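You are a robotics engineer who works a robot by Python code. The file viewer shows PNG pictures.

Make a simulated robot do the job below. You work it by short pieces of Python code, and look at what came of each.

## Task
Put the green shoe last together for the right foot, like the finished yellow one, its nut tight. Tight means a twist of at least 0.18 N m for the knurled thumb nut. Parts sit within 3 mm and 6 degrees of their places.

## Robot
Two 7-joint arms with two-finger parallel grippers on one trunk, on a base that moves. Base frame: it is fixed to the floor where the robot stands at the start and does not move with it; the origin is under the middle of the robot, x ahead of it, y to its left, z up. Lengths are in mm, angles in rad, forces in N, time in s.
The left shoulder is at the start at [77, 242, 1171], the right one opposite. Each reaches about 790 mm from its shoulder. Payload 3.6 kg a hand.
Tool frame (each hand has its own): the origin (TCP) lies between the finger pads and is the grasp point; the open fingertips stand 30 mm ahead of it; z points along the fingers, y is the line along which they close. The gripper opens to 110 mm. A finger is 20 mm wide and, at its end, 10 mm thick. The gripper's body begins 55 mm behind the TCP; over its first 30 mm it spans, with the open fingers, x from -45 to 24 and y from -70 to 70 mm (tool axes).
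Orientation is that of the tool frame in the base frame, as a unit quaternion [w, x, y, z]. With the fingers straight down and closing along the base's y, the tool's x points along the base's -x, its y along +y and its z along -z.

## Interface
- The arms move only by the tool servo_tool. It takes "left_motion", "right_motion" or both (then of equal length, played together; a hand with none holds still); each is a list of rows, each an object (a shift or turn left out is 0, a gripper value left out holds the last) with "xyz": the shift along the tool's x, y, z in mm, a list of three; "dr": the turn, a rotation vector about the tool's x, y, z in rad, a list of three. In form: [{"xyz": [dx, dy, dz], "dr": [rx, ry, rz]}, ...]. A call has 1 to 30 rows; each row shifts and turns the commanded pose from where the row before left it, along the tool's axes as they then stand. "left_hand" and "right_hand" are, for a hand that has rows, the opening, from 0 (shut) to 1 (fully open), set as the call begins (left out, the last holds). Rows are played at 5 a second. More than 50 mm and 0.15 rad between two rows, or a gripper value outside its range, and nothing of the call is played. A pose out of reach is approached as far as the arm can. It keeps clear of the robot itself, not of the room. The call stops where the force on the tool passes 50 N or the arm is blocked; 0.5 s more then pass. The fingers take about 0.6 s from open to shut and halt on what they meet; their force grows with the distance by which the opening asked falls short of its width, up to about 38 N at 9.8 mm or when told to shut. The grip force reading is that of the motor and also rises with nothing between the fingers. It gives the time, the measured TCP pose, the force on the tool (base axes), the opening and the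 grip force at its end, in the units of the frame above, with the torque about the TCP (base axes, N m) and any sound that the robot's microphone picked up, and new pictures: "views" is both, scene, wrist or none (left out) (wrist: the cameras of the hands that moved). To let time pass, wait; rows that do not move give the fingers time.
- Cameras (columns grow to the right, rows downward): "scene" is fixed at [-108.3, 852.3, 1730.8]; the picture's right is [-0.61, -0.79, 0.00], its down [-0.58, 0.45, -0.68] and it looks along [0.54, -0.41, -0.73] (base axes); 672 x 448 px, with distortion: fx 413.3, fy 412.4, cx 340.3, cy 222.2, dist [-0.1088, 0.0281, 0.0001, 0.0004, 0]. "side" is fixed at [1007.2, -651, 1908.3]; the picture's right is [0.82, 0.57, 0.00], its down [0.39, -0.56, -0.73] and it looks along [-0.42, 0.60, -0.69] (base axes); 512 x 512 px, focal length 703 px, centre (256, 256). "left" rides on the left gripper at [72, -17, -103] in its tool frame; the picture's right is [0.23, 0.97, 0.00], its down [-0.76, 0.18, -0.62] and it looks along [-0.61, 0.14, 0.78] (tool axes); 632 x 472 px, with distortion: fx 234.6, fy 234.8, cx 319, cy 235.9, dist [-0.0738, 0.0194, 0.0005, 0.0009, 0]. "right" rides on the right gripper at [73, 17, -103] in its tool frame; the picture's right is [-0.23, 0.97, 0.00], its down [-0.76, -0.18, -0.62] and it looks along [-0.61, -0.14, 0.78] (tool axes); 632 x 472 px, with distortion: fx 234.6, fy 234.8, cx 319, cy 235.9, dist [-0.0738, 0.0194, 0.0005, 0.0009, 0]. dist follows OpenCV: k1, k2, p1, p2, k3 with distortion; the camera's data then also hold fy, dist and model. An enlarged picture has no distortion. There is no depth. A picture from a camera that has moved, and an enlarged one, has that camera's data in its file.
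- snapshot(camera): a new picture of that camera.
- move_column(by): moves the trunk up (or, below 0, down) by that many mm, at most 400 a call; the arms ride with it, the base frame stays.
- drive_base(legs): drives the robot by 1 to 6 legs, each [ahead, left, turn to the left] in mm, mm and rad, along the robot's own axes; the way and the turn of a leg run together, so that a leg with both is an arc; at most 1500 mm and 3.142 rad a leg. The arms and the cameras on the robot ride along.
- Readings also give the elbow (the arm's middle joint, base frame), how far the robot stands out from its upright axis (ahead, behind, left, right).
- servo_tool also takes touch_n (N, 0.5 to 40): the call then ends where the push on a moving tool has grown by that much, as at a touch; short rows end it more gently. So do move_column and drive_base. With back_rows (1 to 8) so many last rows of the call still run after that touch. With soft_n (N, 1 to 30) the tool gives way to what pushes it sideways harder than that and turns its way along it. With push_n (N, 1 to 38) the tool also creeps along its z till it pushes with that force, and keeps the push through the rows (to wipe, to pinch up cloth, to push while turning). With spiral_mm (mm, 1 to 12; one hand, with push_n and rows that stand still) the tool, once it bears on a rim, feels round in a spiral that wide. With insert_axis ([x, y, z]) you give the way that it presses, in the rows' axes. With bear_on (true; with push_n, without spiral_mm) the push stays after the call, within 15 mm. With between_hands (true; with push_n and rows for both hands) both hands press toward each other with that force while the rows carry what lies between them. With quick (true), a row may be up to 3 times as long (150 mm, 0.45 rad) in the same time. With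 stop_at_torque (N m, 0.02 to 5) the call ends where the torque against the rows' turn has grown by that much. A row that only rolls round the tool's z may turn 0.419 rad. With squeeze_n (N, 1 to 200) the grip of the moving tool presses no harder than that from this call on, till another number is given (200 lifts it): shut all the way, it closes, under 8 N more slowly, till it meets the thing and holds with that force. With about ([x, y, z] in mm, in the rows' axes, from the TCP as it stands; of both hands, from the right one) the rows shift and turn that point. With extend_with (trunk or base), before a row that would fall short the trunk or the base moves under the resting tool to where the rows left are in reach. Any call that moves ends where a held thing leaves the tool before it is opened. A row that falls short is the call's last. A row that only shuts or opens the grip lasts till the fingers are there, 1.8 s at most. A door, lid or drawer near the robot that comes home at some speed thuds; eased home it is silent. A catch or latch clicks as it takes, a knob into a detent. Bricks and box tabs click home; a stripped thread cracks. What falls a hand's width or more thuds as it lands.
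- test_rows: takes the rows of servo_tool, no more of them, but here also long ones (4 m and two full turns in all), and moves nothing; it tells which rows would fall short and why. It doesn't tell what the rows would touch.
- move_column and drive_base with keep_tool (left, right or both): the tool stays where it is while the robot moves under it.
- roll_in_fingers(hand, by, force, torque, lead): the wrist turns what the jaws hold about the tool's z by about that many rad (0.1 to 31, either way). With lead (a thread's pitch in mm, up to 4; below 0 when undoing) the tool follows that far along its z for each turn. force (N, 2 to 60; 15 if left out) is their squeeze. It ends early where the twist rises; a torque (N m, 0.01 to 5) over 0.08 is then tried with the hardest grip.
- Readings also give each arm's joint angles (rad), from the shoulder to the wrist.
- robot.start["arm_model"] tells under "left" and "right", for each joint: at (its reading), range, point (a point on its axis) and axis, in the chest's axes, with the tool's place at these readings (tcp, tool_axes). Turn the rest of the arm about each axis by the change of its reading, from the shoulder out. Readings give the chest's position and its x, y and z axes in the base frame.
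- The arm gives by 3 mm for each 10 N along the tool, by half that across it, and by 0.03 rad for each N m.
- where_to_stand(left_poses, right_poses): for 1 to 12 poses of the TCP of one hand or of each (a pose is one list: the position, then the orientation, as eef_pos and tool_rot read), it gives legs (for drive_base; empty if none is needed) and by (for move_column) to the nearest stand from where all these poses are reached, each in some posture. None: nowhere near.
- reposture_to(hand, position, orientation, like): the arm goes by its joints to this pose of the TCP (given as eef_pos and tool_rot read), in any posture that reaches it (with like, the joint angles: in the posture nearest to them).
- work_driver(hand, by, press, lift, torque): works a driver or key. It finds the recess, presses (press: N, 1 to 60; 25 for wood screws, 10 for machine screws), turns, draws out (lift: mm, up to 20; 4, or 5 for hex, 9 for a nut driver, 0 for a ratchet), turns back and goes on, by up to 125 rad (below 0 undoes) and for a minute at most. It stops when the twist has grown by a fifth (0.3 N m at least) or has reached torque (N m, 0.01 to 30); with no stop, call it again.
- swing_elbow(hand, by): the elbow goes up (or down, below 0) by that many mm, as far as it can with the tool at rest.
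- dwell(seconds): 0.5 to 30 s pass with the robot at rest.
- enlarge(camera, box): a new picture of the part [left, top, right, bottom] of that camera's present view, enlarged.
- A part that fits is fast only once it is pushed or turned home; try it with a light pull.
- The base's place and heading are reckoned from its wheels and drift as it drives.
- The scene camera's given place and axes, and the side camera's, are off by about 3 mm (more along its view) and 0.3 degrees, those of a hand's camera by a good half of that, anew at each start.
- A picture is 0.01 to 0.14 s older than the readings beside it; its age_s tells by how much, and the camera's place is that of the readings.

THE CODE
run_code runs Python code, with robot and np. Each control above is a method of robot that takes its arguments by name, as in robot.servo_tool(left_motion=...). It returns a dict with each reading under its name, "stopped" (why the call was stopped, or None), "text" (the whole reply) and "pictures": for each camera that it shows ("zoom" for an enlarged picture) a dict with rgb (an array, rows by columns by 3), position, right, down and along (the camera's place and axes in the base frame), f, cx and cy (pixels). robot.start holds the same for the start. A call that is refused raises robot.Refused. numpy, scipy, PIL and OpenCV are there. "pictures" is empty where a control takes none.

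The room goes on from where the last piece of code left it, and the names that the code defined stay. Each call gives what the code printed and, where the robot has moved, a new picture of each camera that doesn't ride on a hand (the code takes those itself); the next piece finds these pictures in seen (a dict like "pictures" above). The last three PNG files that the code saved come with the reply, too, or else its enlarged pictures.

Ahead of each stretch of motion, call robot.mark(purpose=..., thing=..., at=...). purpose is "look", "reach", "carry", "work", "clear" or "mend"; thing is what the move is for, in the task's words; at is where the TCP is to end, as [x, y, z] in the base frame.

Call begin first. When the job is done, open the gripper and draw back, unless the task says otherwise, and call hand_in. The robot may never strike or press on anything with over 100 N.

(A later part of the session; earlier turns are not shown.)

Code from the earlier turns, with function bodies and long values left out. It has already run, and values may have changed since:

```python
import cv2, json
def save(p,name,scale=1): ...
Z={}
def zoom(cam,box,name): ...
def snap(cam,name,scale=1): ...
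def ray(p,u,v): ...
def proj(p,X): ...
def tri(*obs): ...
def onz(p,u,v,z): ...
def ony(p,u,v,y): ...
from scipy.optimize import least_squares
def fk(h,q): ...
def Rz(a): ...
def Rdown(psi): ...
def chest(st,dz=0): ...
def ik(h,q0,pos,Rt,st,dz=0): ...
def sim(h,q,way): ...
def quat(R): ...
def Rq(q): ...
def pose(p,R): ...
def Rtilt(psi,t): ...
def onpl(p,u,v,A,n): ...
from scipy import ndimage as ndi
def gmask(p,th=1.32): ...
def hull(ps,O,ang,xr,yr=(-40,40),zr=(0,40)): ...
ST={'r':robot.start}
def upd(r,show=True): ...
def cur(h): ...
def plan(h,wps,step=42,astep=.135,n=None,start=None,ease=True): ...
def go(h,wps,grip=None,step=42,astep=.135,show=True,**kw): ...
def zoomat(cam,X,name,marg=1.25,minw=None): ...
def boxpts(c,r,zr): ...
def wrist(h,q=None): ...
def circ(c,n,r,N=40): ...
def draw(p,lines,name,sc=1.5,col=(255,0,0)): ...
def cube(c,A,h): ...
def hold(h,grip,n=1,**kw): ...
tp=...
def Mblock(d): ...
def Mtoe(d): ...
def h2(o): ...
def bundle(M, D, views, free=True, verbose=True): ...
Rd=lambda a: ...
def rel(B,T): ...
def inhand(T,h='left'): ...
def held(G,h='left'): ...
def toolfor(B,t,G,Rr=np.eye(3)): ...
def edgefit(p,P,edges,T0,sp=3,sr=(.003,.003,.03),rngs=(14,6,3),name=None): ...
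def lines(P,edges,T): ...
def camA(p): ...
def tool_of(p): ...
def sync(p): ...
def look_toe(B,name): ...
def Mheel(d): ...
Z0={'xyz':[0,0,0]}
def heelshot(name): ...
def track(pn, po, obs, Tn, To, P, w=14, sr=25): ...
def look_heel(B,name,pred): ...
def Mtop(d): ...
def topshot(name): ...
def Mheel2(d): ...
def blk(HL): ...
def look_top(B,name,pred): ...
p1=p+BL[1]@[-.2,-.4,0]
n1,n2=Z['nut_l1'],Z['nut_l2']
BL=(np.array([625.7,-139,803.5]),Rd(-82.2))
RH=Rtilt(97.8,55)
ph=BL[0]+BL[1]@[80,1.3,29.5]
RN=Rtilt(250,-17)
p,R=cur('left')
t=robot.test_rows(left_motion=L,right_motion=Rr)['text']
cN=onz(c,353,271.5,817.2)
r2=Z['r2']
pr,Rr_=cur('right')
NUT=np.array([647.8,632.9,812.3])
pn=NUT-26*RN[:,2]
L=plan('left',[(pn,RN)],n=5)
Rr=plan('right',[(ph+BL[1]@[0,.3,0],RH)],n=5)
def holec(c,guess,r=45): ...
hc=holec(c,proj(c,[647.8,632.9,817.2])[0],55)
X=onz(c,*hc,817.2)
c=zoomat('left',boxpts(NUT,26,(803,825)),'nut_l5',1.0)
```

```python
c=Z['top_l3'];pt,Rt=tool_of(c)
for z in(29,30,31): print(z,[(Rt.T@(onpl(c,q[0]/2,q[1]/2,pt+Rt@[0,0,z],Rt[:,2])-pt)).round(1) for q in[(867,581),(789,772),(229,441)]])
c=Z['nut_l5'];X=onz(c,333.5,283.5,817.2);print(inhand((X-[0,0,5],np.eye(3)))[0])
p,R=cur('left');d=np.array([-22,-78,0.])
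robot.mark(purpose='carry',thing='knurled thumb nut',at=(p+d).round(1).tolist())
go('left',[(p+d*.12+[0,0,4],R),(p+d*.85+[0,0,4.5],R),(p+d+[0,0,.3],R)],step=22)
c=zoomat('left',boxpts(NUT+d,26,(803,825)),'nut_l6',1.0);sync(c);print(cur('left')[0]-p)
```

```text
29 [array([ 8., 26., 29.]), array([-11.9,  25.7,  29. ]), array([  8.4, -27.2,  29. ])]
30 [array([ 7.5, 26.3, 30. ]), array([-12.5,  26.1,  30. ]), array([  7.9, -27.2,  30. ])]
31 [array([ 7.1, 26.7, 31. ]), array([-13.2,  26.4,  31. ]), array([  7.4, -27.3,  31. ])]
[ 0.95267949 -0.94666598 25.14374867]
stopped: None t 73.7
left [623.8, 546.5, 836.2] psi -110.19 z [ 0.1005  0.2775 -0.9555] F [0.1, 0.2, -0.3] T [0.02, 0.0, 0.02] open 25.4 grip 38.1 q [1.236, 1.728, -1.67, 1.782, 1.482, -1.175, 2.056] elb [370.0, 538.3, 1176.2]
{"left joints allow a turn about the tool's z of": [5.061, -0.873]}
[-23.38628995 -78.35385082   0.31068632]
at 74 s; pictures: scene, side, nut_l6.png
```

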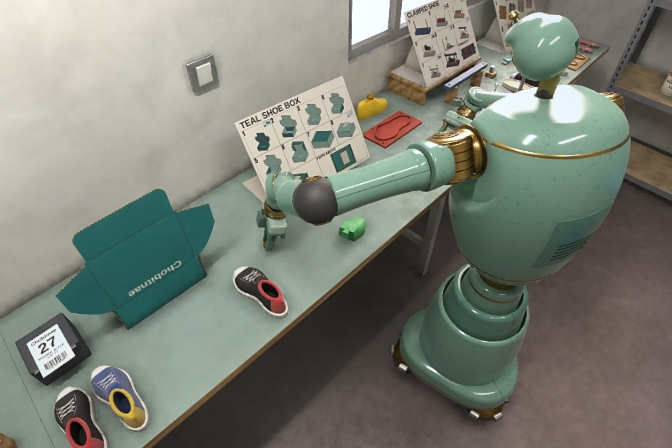

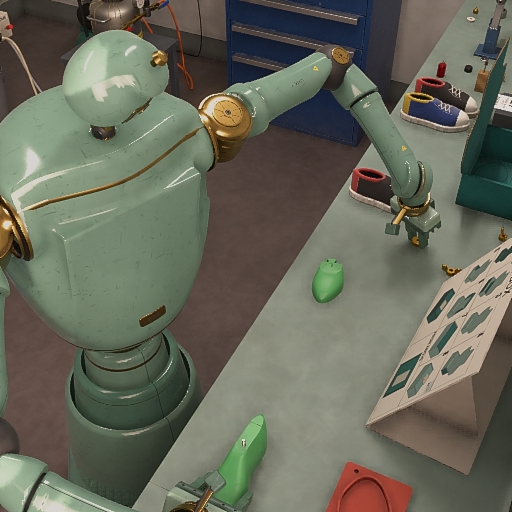

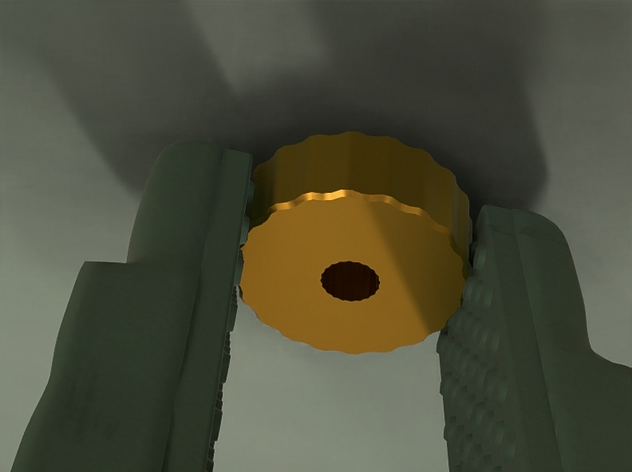

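```python
cN=tp('left',[.95,-.95,25.1]);print(cN)
RU=Rdown(240);pu=np.r_[cN[:2],834.7]-RU@[-.5,-.9,0]
robot.mark(purpose='reach',thing='knurled thumb nut',at=pu.round(1).tolist())
L=[Z0]+plan('left',[(pu,RU)],astep=.09)
upd(robot.servo_tool(left_motion=L,left_hand=39/110))
def nutshot(name):
    c=zoomat('left',tp('left',boxpts((0,0),24,(16,34))),name,1.0);sync(c);return c
c=nutshot('nut_l7');hc=holec(c,proj(c,np.r_[cN[:2],817.2])[0],60);X=onz(c,*hc,817.2);print(hc,X,inhand((X,np.eye(3)))[0],cur('left')[0],cur('left')[1][:,2])
```

```text
[625.98489708 553.21846466 812.5456844 ]
stopped: None t 76.3
left [626.2, 554.8, 832.9] psi -119.74 z [ 0.001  -0.0017 -1.    ] F [1.2, 0.0, 0.1] T [0.04, 0.04, 0.0] open 39.4 grip 0.1 q [1.253, 1.691, -1.66, 1.524, 1.993, -1.187, 1.424] elb [378.7, 540.2, 1176.2]
{"left joints allow a turn about the tool's z of": [4.363, -1.571]}
(np.float64(298.12660637791527), np.float64(282.0328415040457)) [625.9 553.  817.2] [ 0.54472339 -1.33689041 17.03860744] [624.9952856  554.18330586 834.23465357] [ 0.00100483 -0.00263018 -0.99999604]
at 76 s; pictures: scene, side, nut_l7.png
```

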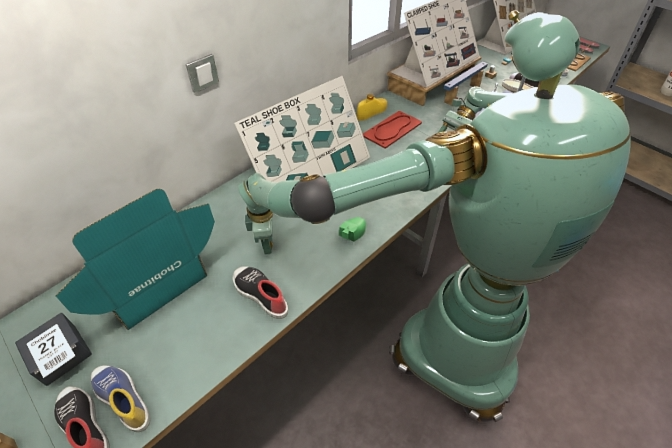

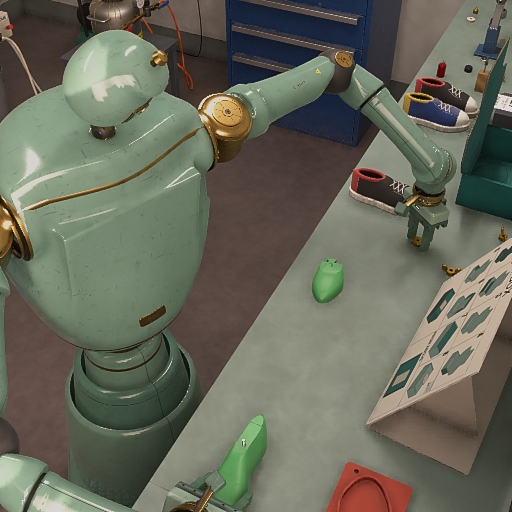

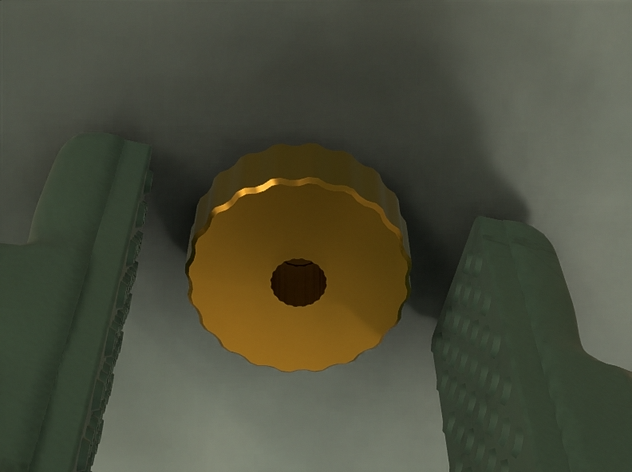

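```python
upd(robot.servo_tool(left_motion=[{'xyz':[.9,-.2,0]},Z0],left_hand=0))
c=nutshot('nut_h0');hc=holec(c,proj(c,tp('left',[0,-1,17]))[0],60);p,R=cur('left');GN=R.T@(onpl(c,*hc,tp('left',[0,0,17.2]),R[:,2])-p);print(hc,GN)
assert 23<ST['r']['left_opening']<29
STUD=np.array([625.4,-139,885.2]);RS=Rdown(165);ps=STUD+[0,0,14+33]-RS@GN
robot.mark(purpose='carry',thing='knurled thumb nut',at=(ps-[0,0,36]).round(1).tolist())
L=plan('left',[(p+[-1,-6,35],R),(p+[-5,-110,95],Rdown(229)),(ps+[0,45,14],Rdown(169)),(ps,RS)],step=42)
t=robot.test_rows(left_motion=L)['text'];print(len(L),t)
if 'every row is in reach' in t:
    upd(robot.servo_tool(left_motion=L),'both')
    c=zoomat('left',np.r_[tp('left',boxpts((0,0),15,(16,34))),np.array([[x,y,67] for x in(-72,10) for y in(-15,15)])@BL[1].T+BL[0]],'nins0',1.05);sync(c);save(c,'nins0.png',2)
    c=zoomat('left',np.r_[tp('left',boxpts((0,0),15,(16,34))),[STUD-[0,0,20]]],'nins0b',1.05)
    snap('right','r4',1.5)
```

```text
stopped: None t 77.0
left [624.8, 555.1, 833.0] psi -119.74 z [ 0.001  -0.0017 -1.    ] F [0.2, 0.4, 0.1] T [-0.02, 0.02, 0.02] open 25.5 grip 37.6 q [1.251, 1.693, -1.66, 1.525, 1.993, -1.187, 1.424] elb [376.9, 537.0, 1175.9]
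{"left joints allow a turn about the tool's z of": [4.363, -1.571]}
(np.float64(287.87729468599036), np.float64(283.04589371980677)) [ 3.91489697e-03 -1.04439305e+00  1.71704818e+01]
19 every row is in reach
stopped: None t 81.4
left [623.7, -139.3, 948.8] psi 164.60 z [-3.e-04 -2.e-03 -1.e+00] F [-0.4, -0.5, -0.5] T [0.0, 0.01, -0.03] open 25.5 grip 38.1 q [1.538, 0.072, -1.435, 1.456, 2.056, -2.049, 2.032] elb [607.6, 149.3, 1114.8]
right [636.9, -218.3, 832.3] psi 97.34 z [-0.1129  0.8114 -0.5735] F [0.7, 0.8, 2.2] T [-0.02, 0.07, -0.01] open 63.9 grip 37.9 q [1.161, 0.557, -1.328, 1.127, 2.611, -1.518, 1.899] elb [386.9, -429.6, 1029.8]
{"left joints allow a turn about the tool's z of": [5.411, -1.745]}
at 81 s; pictures: scene, side, nins0.png, nins0b.png, r4.png
```

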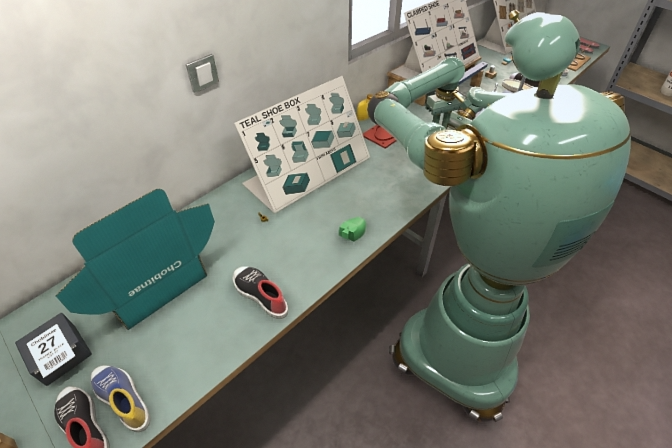

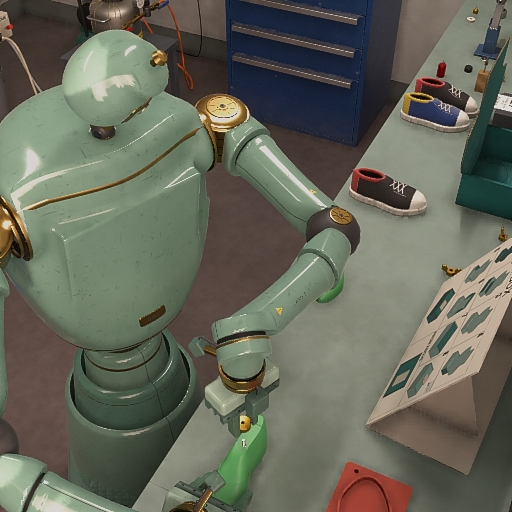

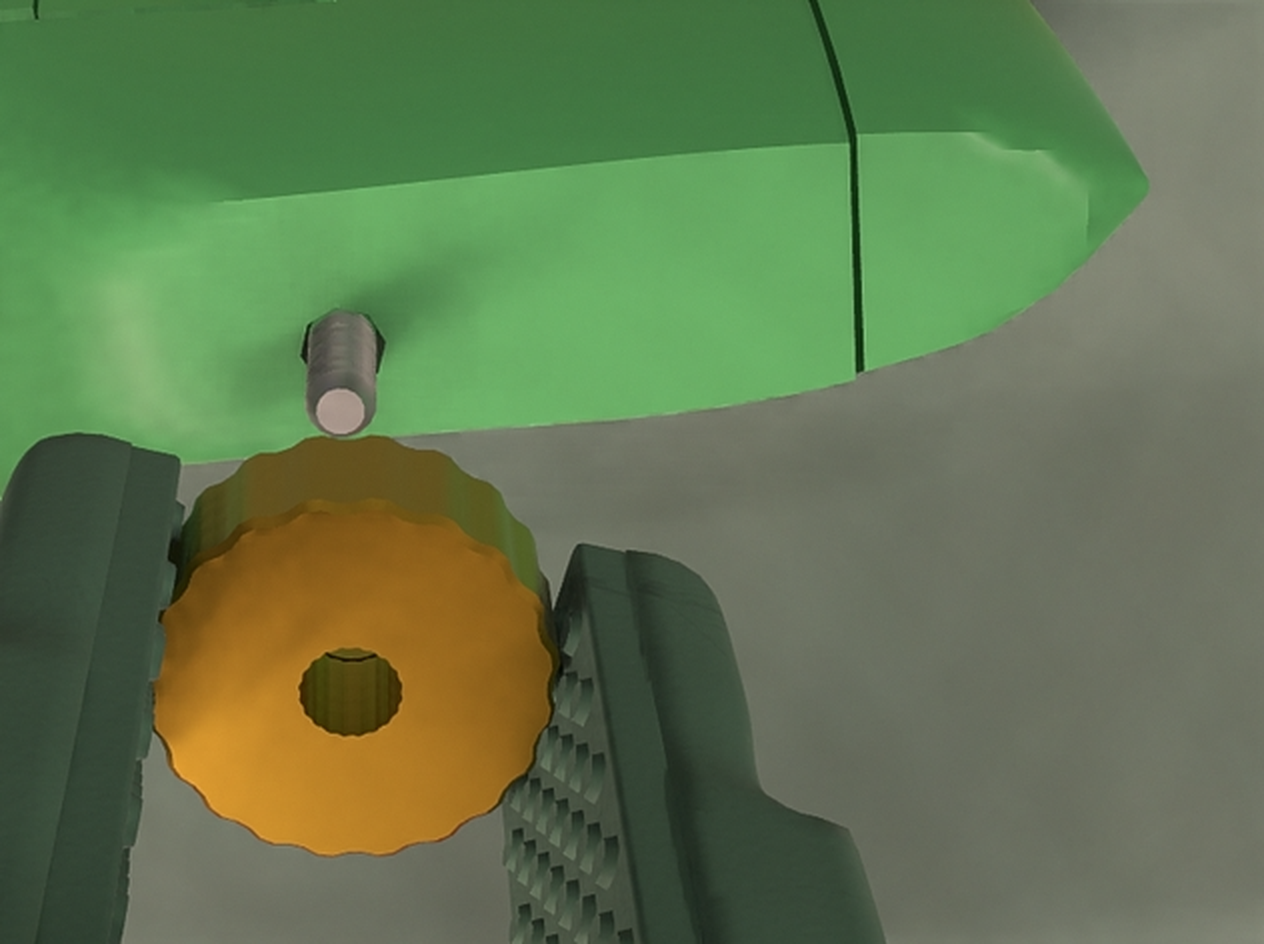

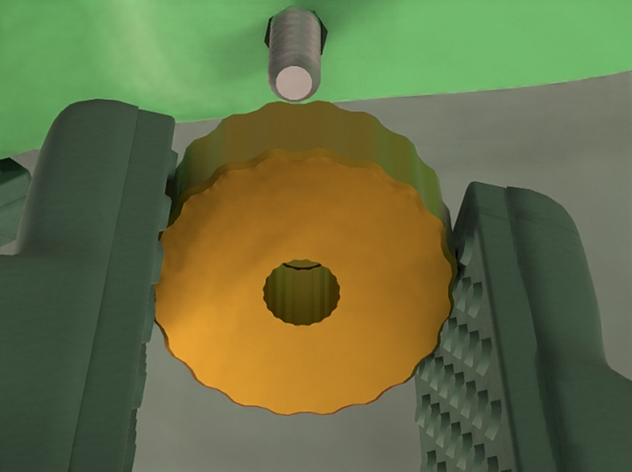

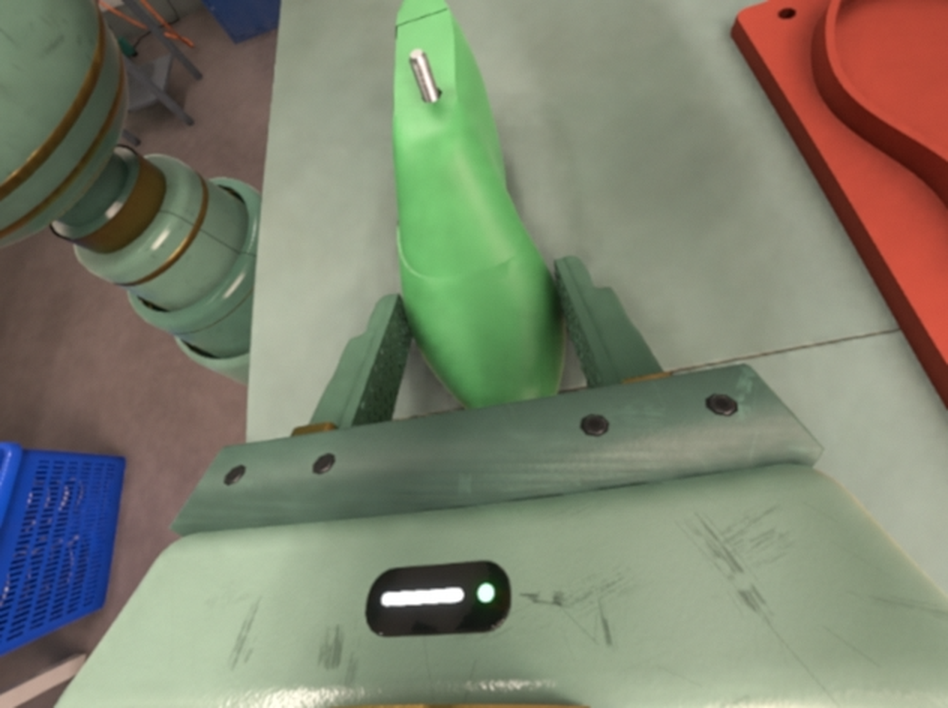

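```python
s=zoom('side',[220,409,268,457],'nside0');save(s,'nside0.png',2)
c=Z['nins0b'];N=tp('left',GN);print('nut',N,proj(c,N),'stud',onz(c,294,82,885.2))
```

```text
nut [ 623.68457349 -138.614348    931.03555195] [[300.39749869 292.12173108]] stud [ 624.6 -139.6  885.2]
at 81 s; pictures: nside0.png
```

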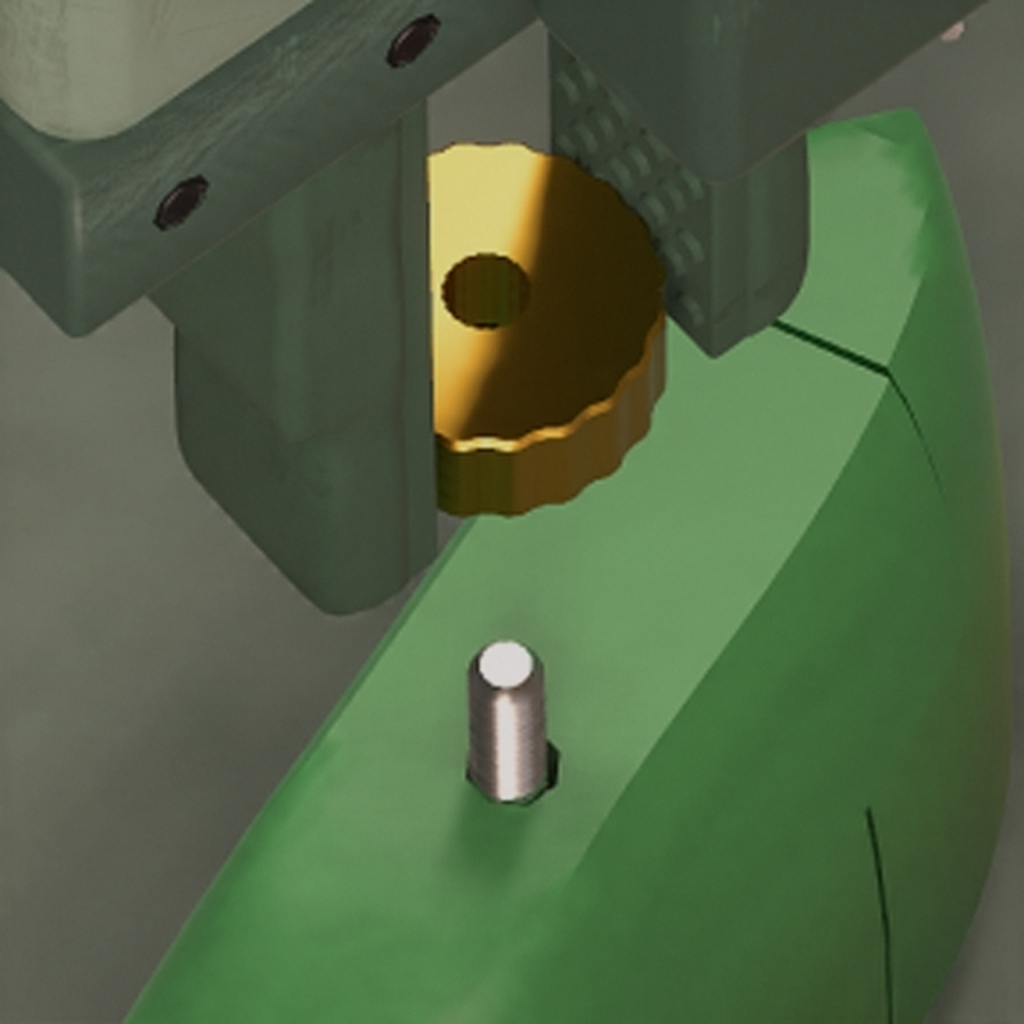

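```python
s=Z['nside0'];c=Z['nins0b'];p,R=cur('left')
GN=R.T@(onpl(c,301.3,292.5,tp('left',[0,0,17.2]),R[:,2])-p);N=tp('left',GN)
dside=np.array([486-505.5,290.5-664])/2
sol=least_squares(lambda S_:np.r_[proj(c,S_)[0]-[294,82],(proj(s,N)[0]-proj(s,S_)[0])-dside],STUD)
STUD=sol.x;print(STUD,sol.fun.round(2),'nut-stud',N-STUD)
F0={'a':onz(Z['nins0'],859/2,134/2,STUD[2]-14.1)-STUD,'b':onz(Z['nins0'],864/2,371/2,STUD[2]-14.1)-STUD};print(F0)
d=STUD+[0,0,14+1.5]-N
go('left',[(p+d*[1,1,.6],R),(p+d,R)],step=8)
def nutlook(name):
    c=zoomat('left',np.r_[tp('left',boxpts((0,0),15,(16,34))),np.array([[x,y,67] for x in(-52,10) for y in(-15,15)])@BL[1].T+BL[0]],name,1.05);sync(c);save(c,name+'.png',2)
    s=zoom('side',[220,415,268,463],name+'s');save(s,name+'s.png',2)
    r=zoom('right',[235,0,335,75],name+'r')
nutlook('nins1')
```

```text
[ 625.7227926  -139.73319605  882.72283847] [-0.2  -0.12 -0.3   0.14] nut-stud [-2.0227926   1.23319605 48.27716153]
{'a': array([-16.6227926 ,  44.23319605, -14.12283847]), 'b': array([  4.3772074 ,  46.83319605, -14.12283847])}
stopped: None t 83.1
left [626.4, -140.3, 917.2] psi 164.60 z [-0.0022 -0.0017 -1.    ] F [0.1, 0.6, 0.1] T [-0.02, -0.03, -0.01] open 25.5 grip 37.8 q [1.457, 0.058, -1.429, 1.419, 1.958, -2.021, 1.986] elb [601.2, 146.9, 1095.0]
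{"left joints allow a turn about the tool's z of": [5.236, -1.745]}
at 83 s; pictures: scene, side, nins1.png, nins1s.png, nins1r.png
```

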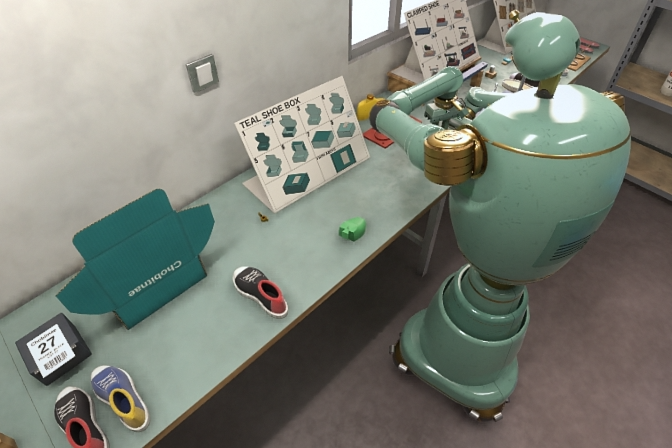

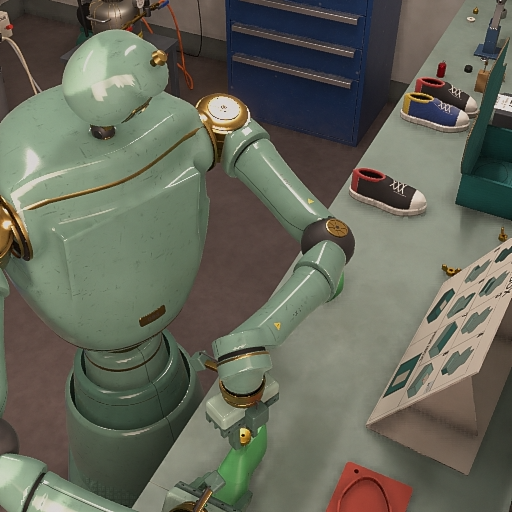

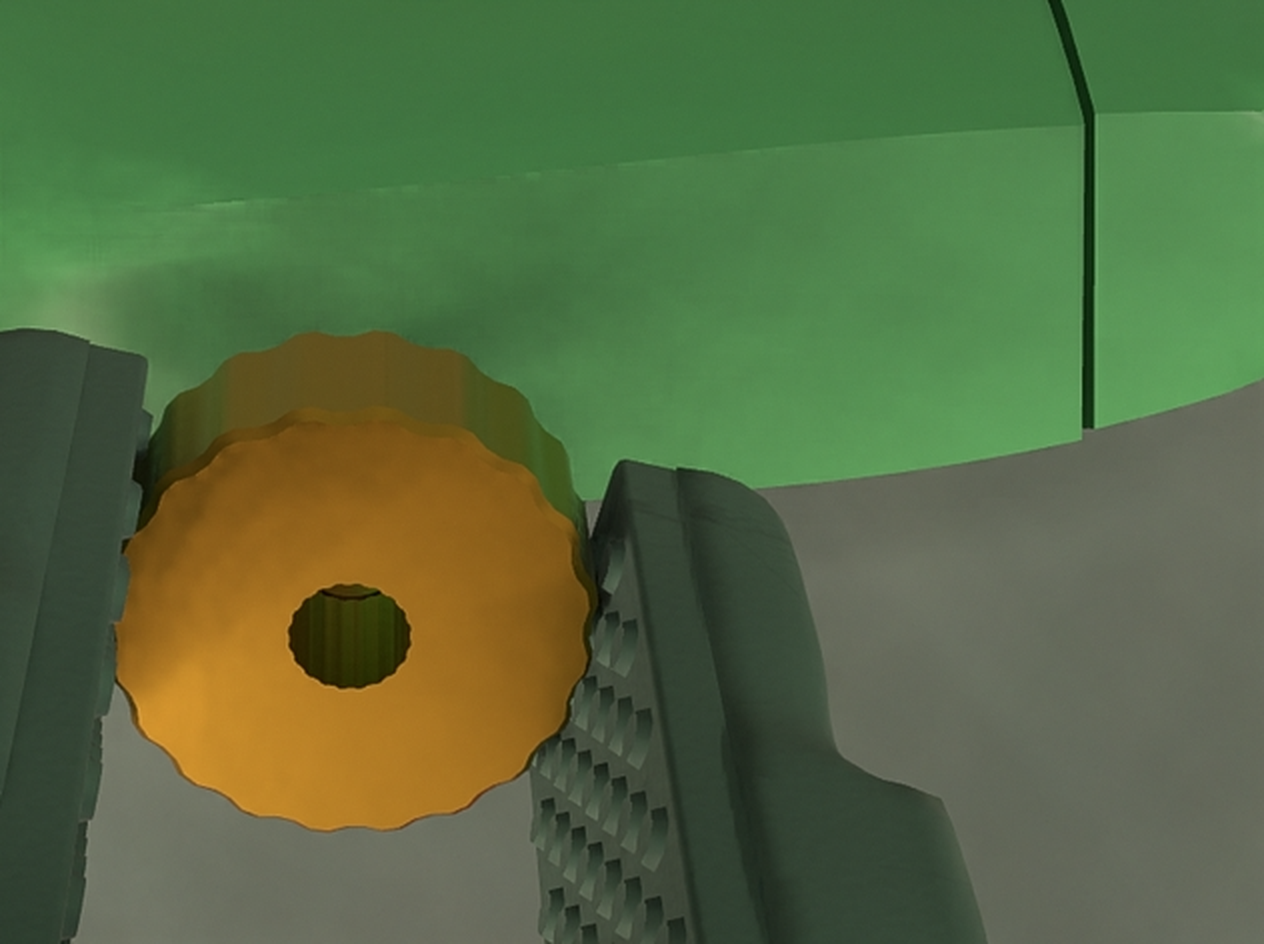

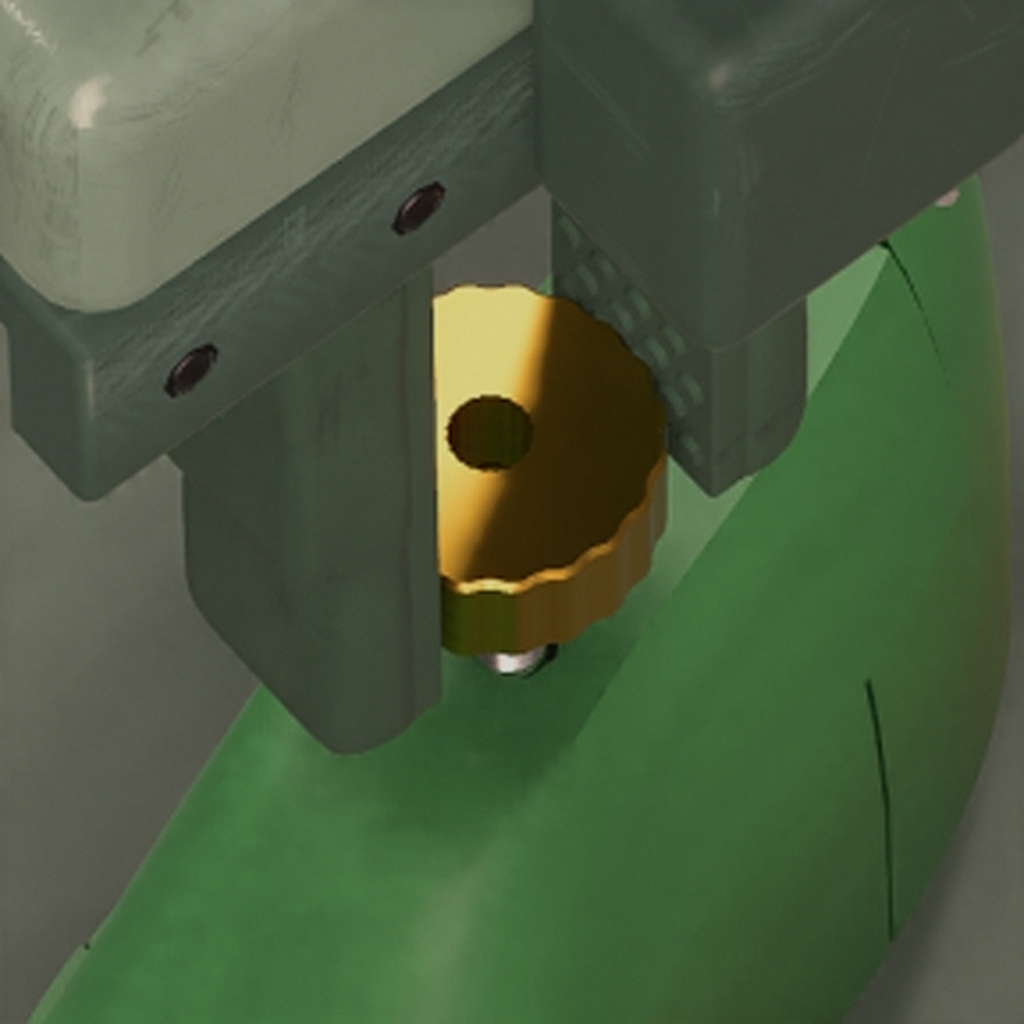

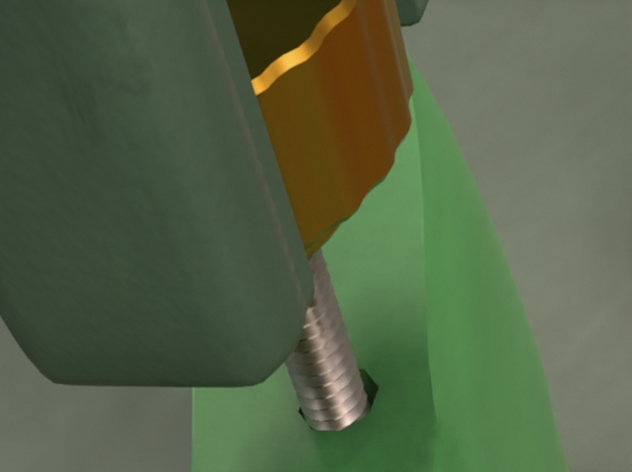

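```python
s0_,s1_=Z['nside0'],Z['nins1s'];c0,c1=Z['nins0'],Z['nins1']
hp=lambda u,v:((u+.5)/2-.5,(v+.5)/2-.5)
Ss=onz(s0_,*hp(505.5,664),885).astype(float);o,d_=ray(s0_,*hp(505.5,664));Ss=o+d_*(885-o[2])/d_[2]
print('r side',np.linalg.norm(onz(s0_,*hp(665,287),931)-onz(s0_,*hp(486,290.5),931.4)))
def onplf(p,u,v,A,n):
    o,d=ray(p,u,v);return o+d*((A-o)@n)/(d@n)
pt,Rt=tool_of(c1);cc=onplf(c1,*hp(350,636),pt+Rt@[0,0,17.2],Rt[:,2])
print('r hand',[np.linalg.norm((onplf(c1,*hp(*q),pt+Rt@[0,0,17.6],Rt[:,2])-cc)[:2]).round(2) for q in[(117,680),(597,605),(325,831),(392,830),(305,407),(385,405),(525,772),(190,782)]])
def solve(views):
    def f(x):
        g=x[:3];A=x[3:5];Bq=x[5:7];r=[]
        for i,(c,hole,a,b,st,s,hs) in enumerate(views):
            pt,Rt=tool_of(c);N=pt+Rt@g;D=x[7+3*i:10+3*i];S_=N-D
            r+=[proj(c,N)[0]-hp(*hole),proj(c,S_+np.r_[A,-14.1])[0]-hp(*a),proj(c,S_+np.r_[Bq,-14.1])[0]-hp(*b),(proj(s,Ss+D)[0]-hp(*hs))]
            if st:r.append(proj(c,S_)[0]-hp(*st))
        r.append([(np.linalg.norm(A-Bq)-21.0)/.12,(g[2]-17.2)/1.]);r.append(proj(s0_,Ss+np.r_[Bq,-14.1])[0]-hp(888,369))
        return np.concatenate(r)
    s=least_squares(f,np.r_[GN,-16.5,44,4.4,46.5,[0,0,30]*len(views)]);print(s.x.round(2),s.fun.round(1));return s.x
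VN=[(c0,(350.5,692),(859,134),(864,371),(339.5,411),s0_,(486,290.5)),(c1,(350,636),(1095,113),(1094,428),None,s1_,(490,432.5))]
x=solve(VN)
```

```text
r side 13.62681180614155
r hand [np.float64(13.48), np.float64(13.7), np.float64(13.7), np.float64(13.75), np.float64(13.85), np.float64(13.9), np.float64(13.78), np.float64(13.74)]
[  0.46  -1.02  16.5  -16.63  43.89   4.2   46.68  -2.13   1.31  48.07
  -0.31  -1.28  16.13] [ 0.3  0.  -0.7 -0.1  0.1 -0.4 -0.4  0.3 -0.   0.2  0.1  0.1  0.5  0.2
 -0.5 -0.2  0.   0.   0.1 -0.7  0.6 -0.2]
at 83 s; pictures: none, as the robot has not moved
```

```python
GN=x[:3];p,R=cur('left')
go('left',[(p+[.25,1.0,-1.2],R)],step=3)
nutlook('nins2')
```

```text
stopped: None t 83.9
left [625.2, -138.7, 916.6] psi 164.60 z [-3.e-04 -2.e-03 -1.e+00] F [-0.5, -0.7, 0.1] T [0.0, -0.03, -0.01] open 25.5 grip 38.1 q [1.456, 0.066, -1.431, 1.429, 1.957, -2.019, 1.988] elb [603.3, 149.6, 1095.4]
{"left joints allow a turn about the tool's z of": [5.236, -1.745]}
at 84 s; pictures: scene, side, nins2.png, nins2s.png, nins2r.png
```

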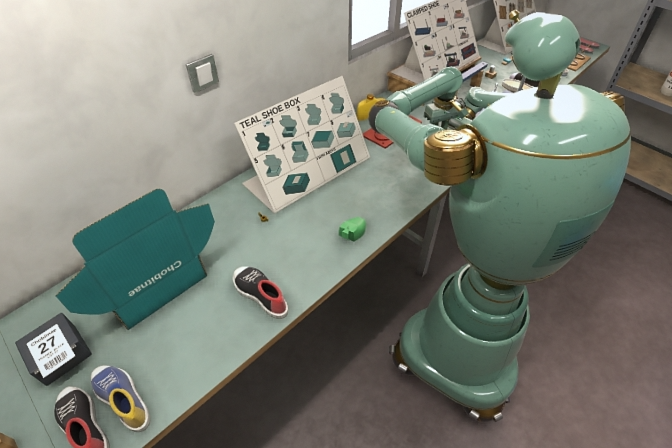

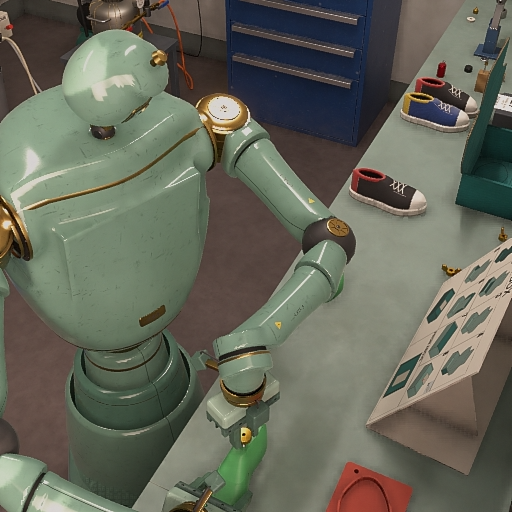

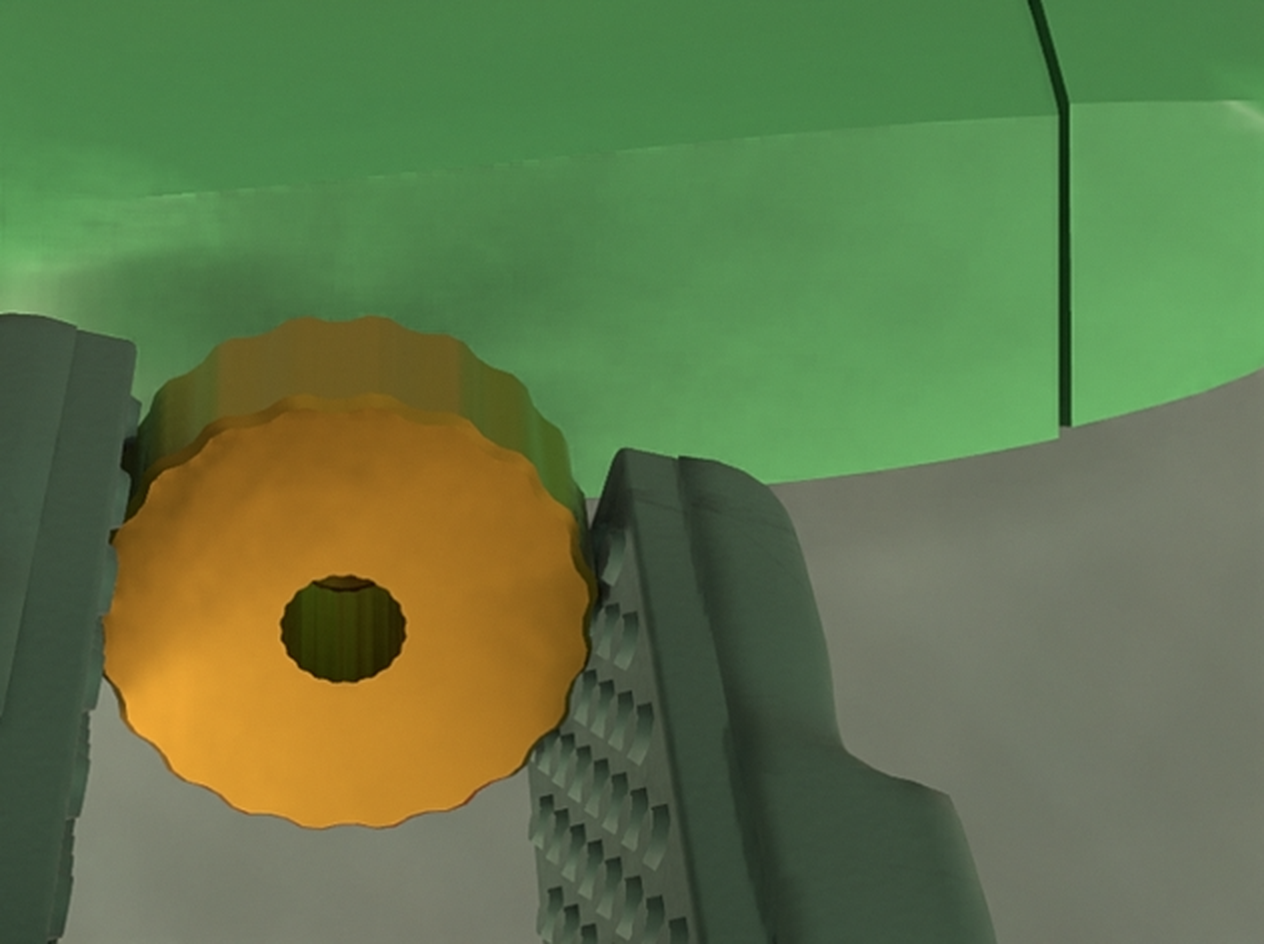

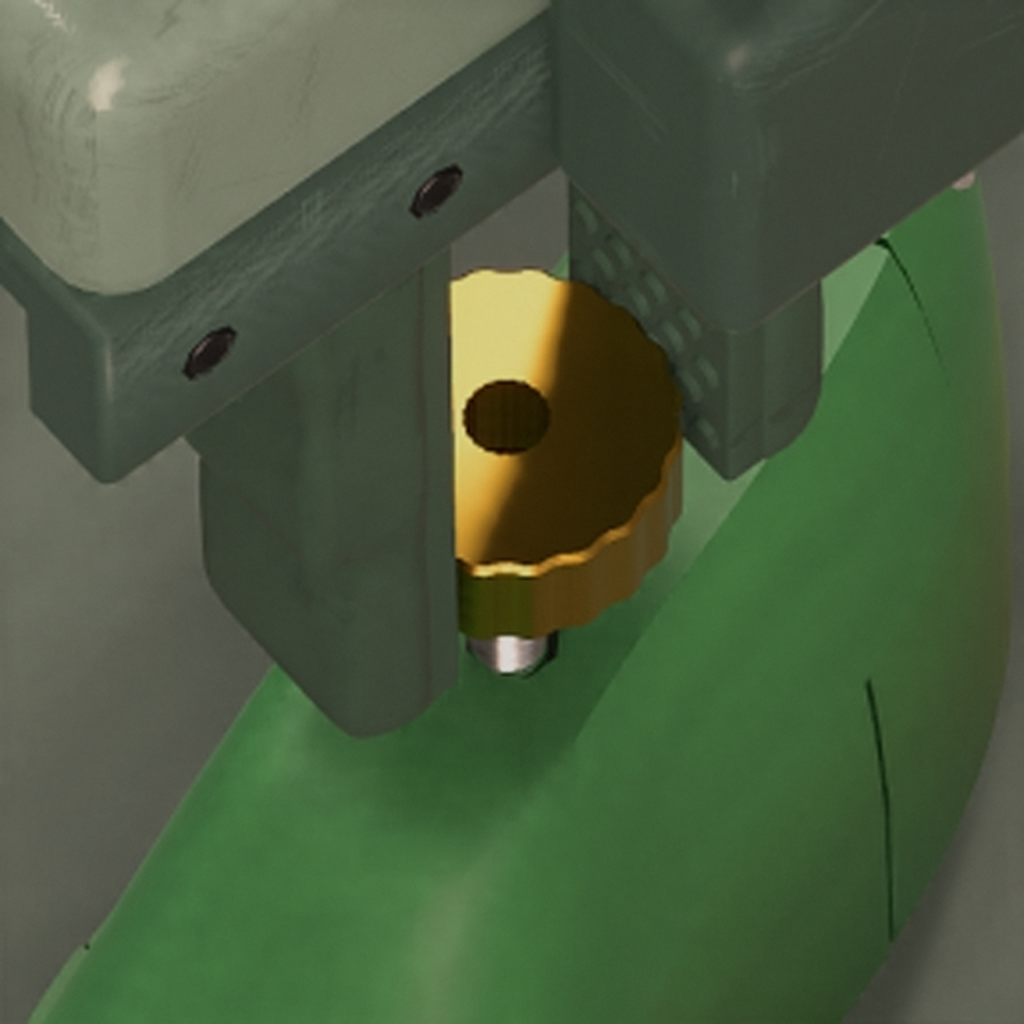

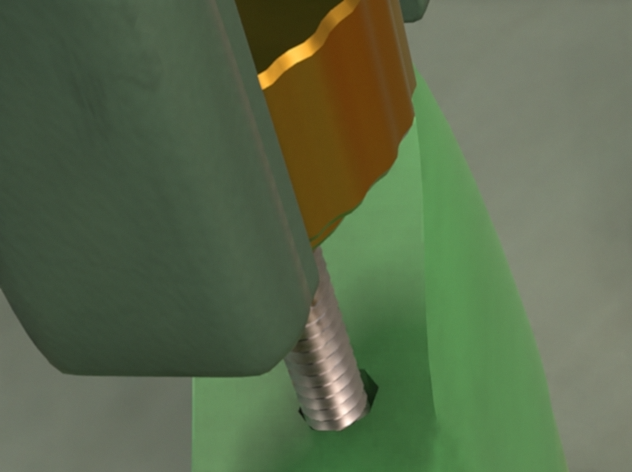

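```python
VN.append((Z['nins2'],(343.5,629),(1069,103),(1071,425),None,Z['nins2s'],(507,417)))
x=solve(VN);D=x[-3:]
assert np.linalg.norm(D[:2])<1.2
p,R=cur('left');p1=p+np.r_[-D[:2]*.6,-1.0]
L=plan('left',[(p1,R)],n=1)+[{'xyz':[0,0,1.0]}]*10
upd(robot.servo_tool(left_motion=L,touch_n=3))
nutlook('nins3')
```

```text
[  0.43  -1.02  16.52 -16.62  43.86   4.19  46.69  -2.12   1.3   48.08
  -0.31  -1.31  16.15  -0.42   1.13  15.13] [ 0.2  0.1 -0.8 -0.   0.2 -0.5 -0.5  0.4  0.1  0.2  0.1  0.2  0.3  0.2
 -0.4 -0.2 -0.1  0.1  0.  -0.1  0.3 -0.1 -0.2  0.2  0.1 -0.2  0.  -0.7
  0.6 -0.3]
Traceback (most recent call last):
  File "code67", line 4, in <module>
    assert np.linalg.norm(D[:2])<1.2
           ^^^^^^^^^^^^^^^^^^^^^^^^^
AssertionError
at 84 s; pictures: none, as the robot has not moved
```

```python
def match(po,uv,pn,guess,w=20,sr=30):
    a=cv2.cvtColor(po['rgb'],cv2.COLOR_RGB2GRAY).astype(np.float32);b=cv2.cvtColor(pn['rgb'],cv2.COLOR_RGB2GRAY).astype(np.float32);k=po['f']/pn['f']/4
    tm=cv2.warpAffine(a,np.c_[np.eye(2)*k,np.array(uv)-k*4*w],(8*w+1,8*w+1),flags=cv2.INTER_CUBIC|cv2.WARP_INVERSE_MAP);W=w+sr
    im=cv2.warpAffine(b,np.c_[np.eye(2)/4,np.array(guess)-W],(8*W+1,8*W+1),flags=cv2.INTER_CUBIC|cv2.WARP_INVERSE_MAP,borderMode=cv2.BORDER_REPLICATE)
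    _,mx,_,loc=cv2.minMaxLoc(cv2.matchTemplate(im,tm,cv2.TM_CCOEFF_NORMED));return np.array(guess)+np.array(loc)/4-sr,mx
def nutD(name):
    c,s=Z[name],Z[name+'s'];co,ho,ao,bo,_,so,hs=VN[2];out=[]
    for q in(ho,ao,bo):
        u=np.array(hp(*q));g=(u-[co['cx'],co['cy']])*c['f']/co['f']+[c['cx'],c['cy']];m,mx=match(co,u,c,g,w=36 if q is ho else 14);out.append(tuple(m*2+.5));print(round(mx,2),end=' ')
    m,mx=match(so,hp(*hs),s,hp(*hs),w=28,sr=40);print(round(mx,2))
    import io,contextlib
    with contextlib.redirect_stdout(io.StringIO()): x=solve(VN+[(c,*out,None,s,tuple(m*2+.5))])
    print('nut top - stud tip',x[-3:].round(2));return x[-3:]
p,R=cur('left')
go('left',[(p+[.3,-.8,-.9],R)],step=3)
nutlook('nins3');D=nutD('nins3')
```

```text
stopped: None t 84.4
left [626.1, -140.8, 914.9] psi 164.60 z [-0.0022 -0.0017 -1.    ] F [0.1, -1.1, -0.1] T [-0.01, 0.01, 0.0] open 25.5 grip 37.8 q [1.454, 0.063, -1.431, 1.424, 1.955, -2.019, 1.986] elb [601.6, 151.2, 1093.3]
{"left joints allow a turn about the tool's z of": [5.236, -1.745]}
1.0 0.99 1.0 1.0
nut top - stud tip [-0.51  0.16 14.47]
at 84 s; pictures: scene, side, nins3.png, nins3s.png, nins3r.png
```

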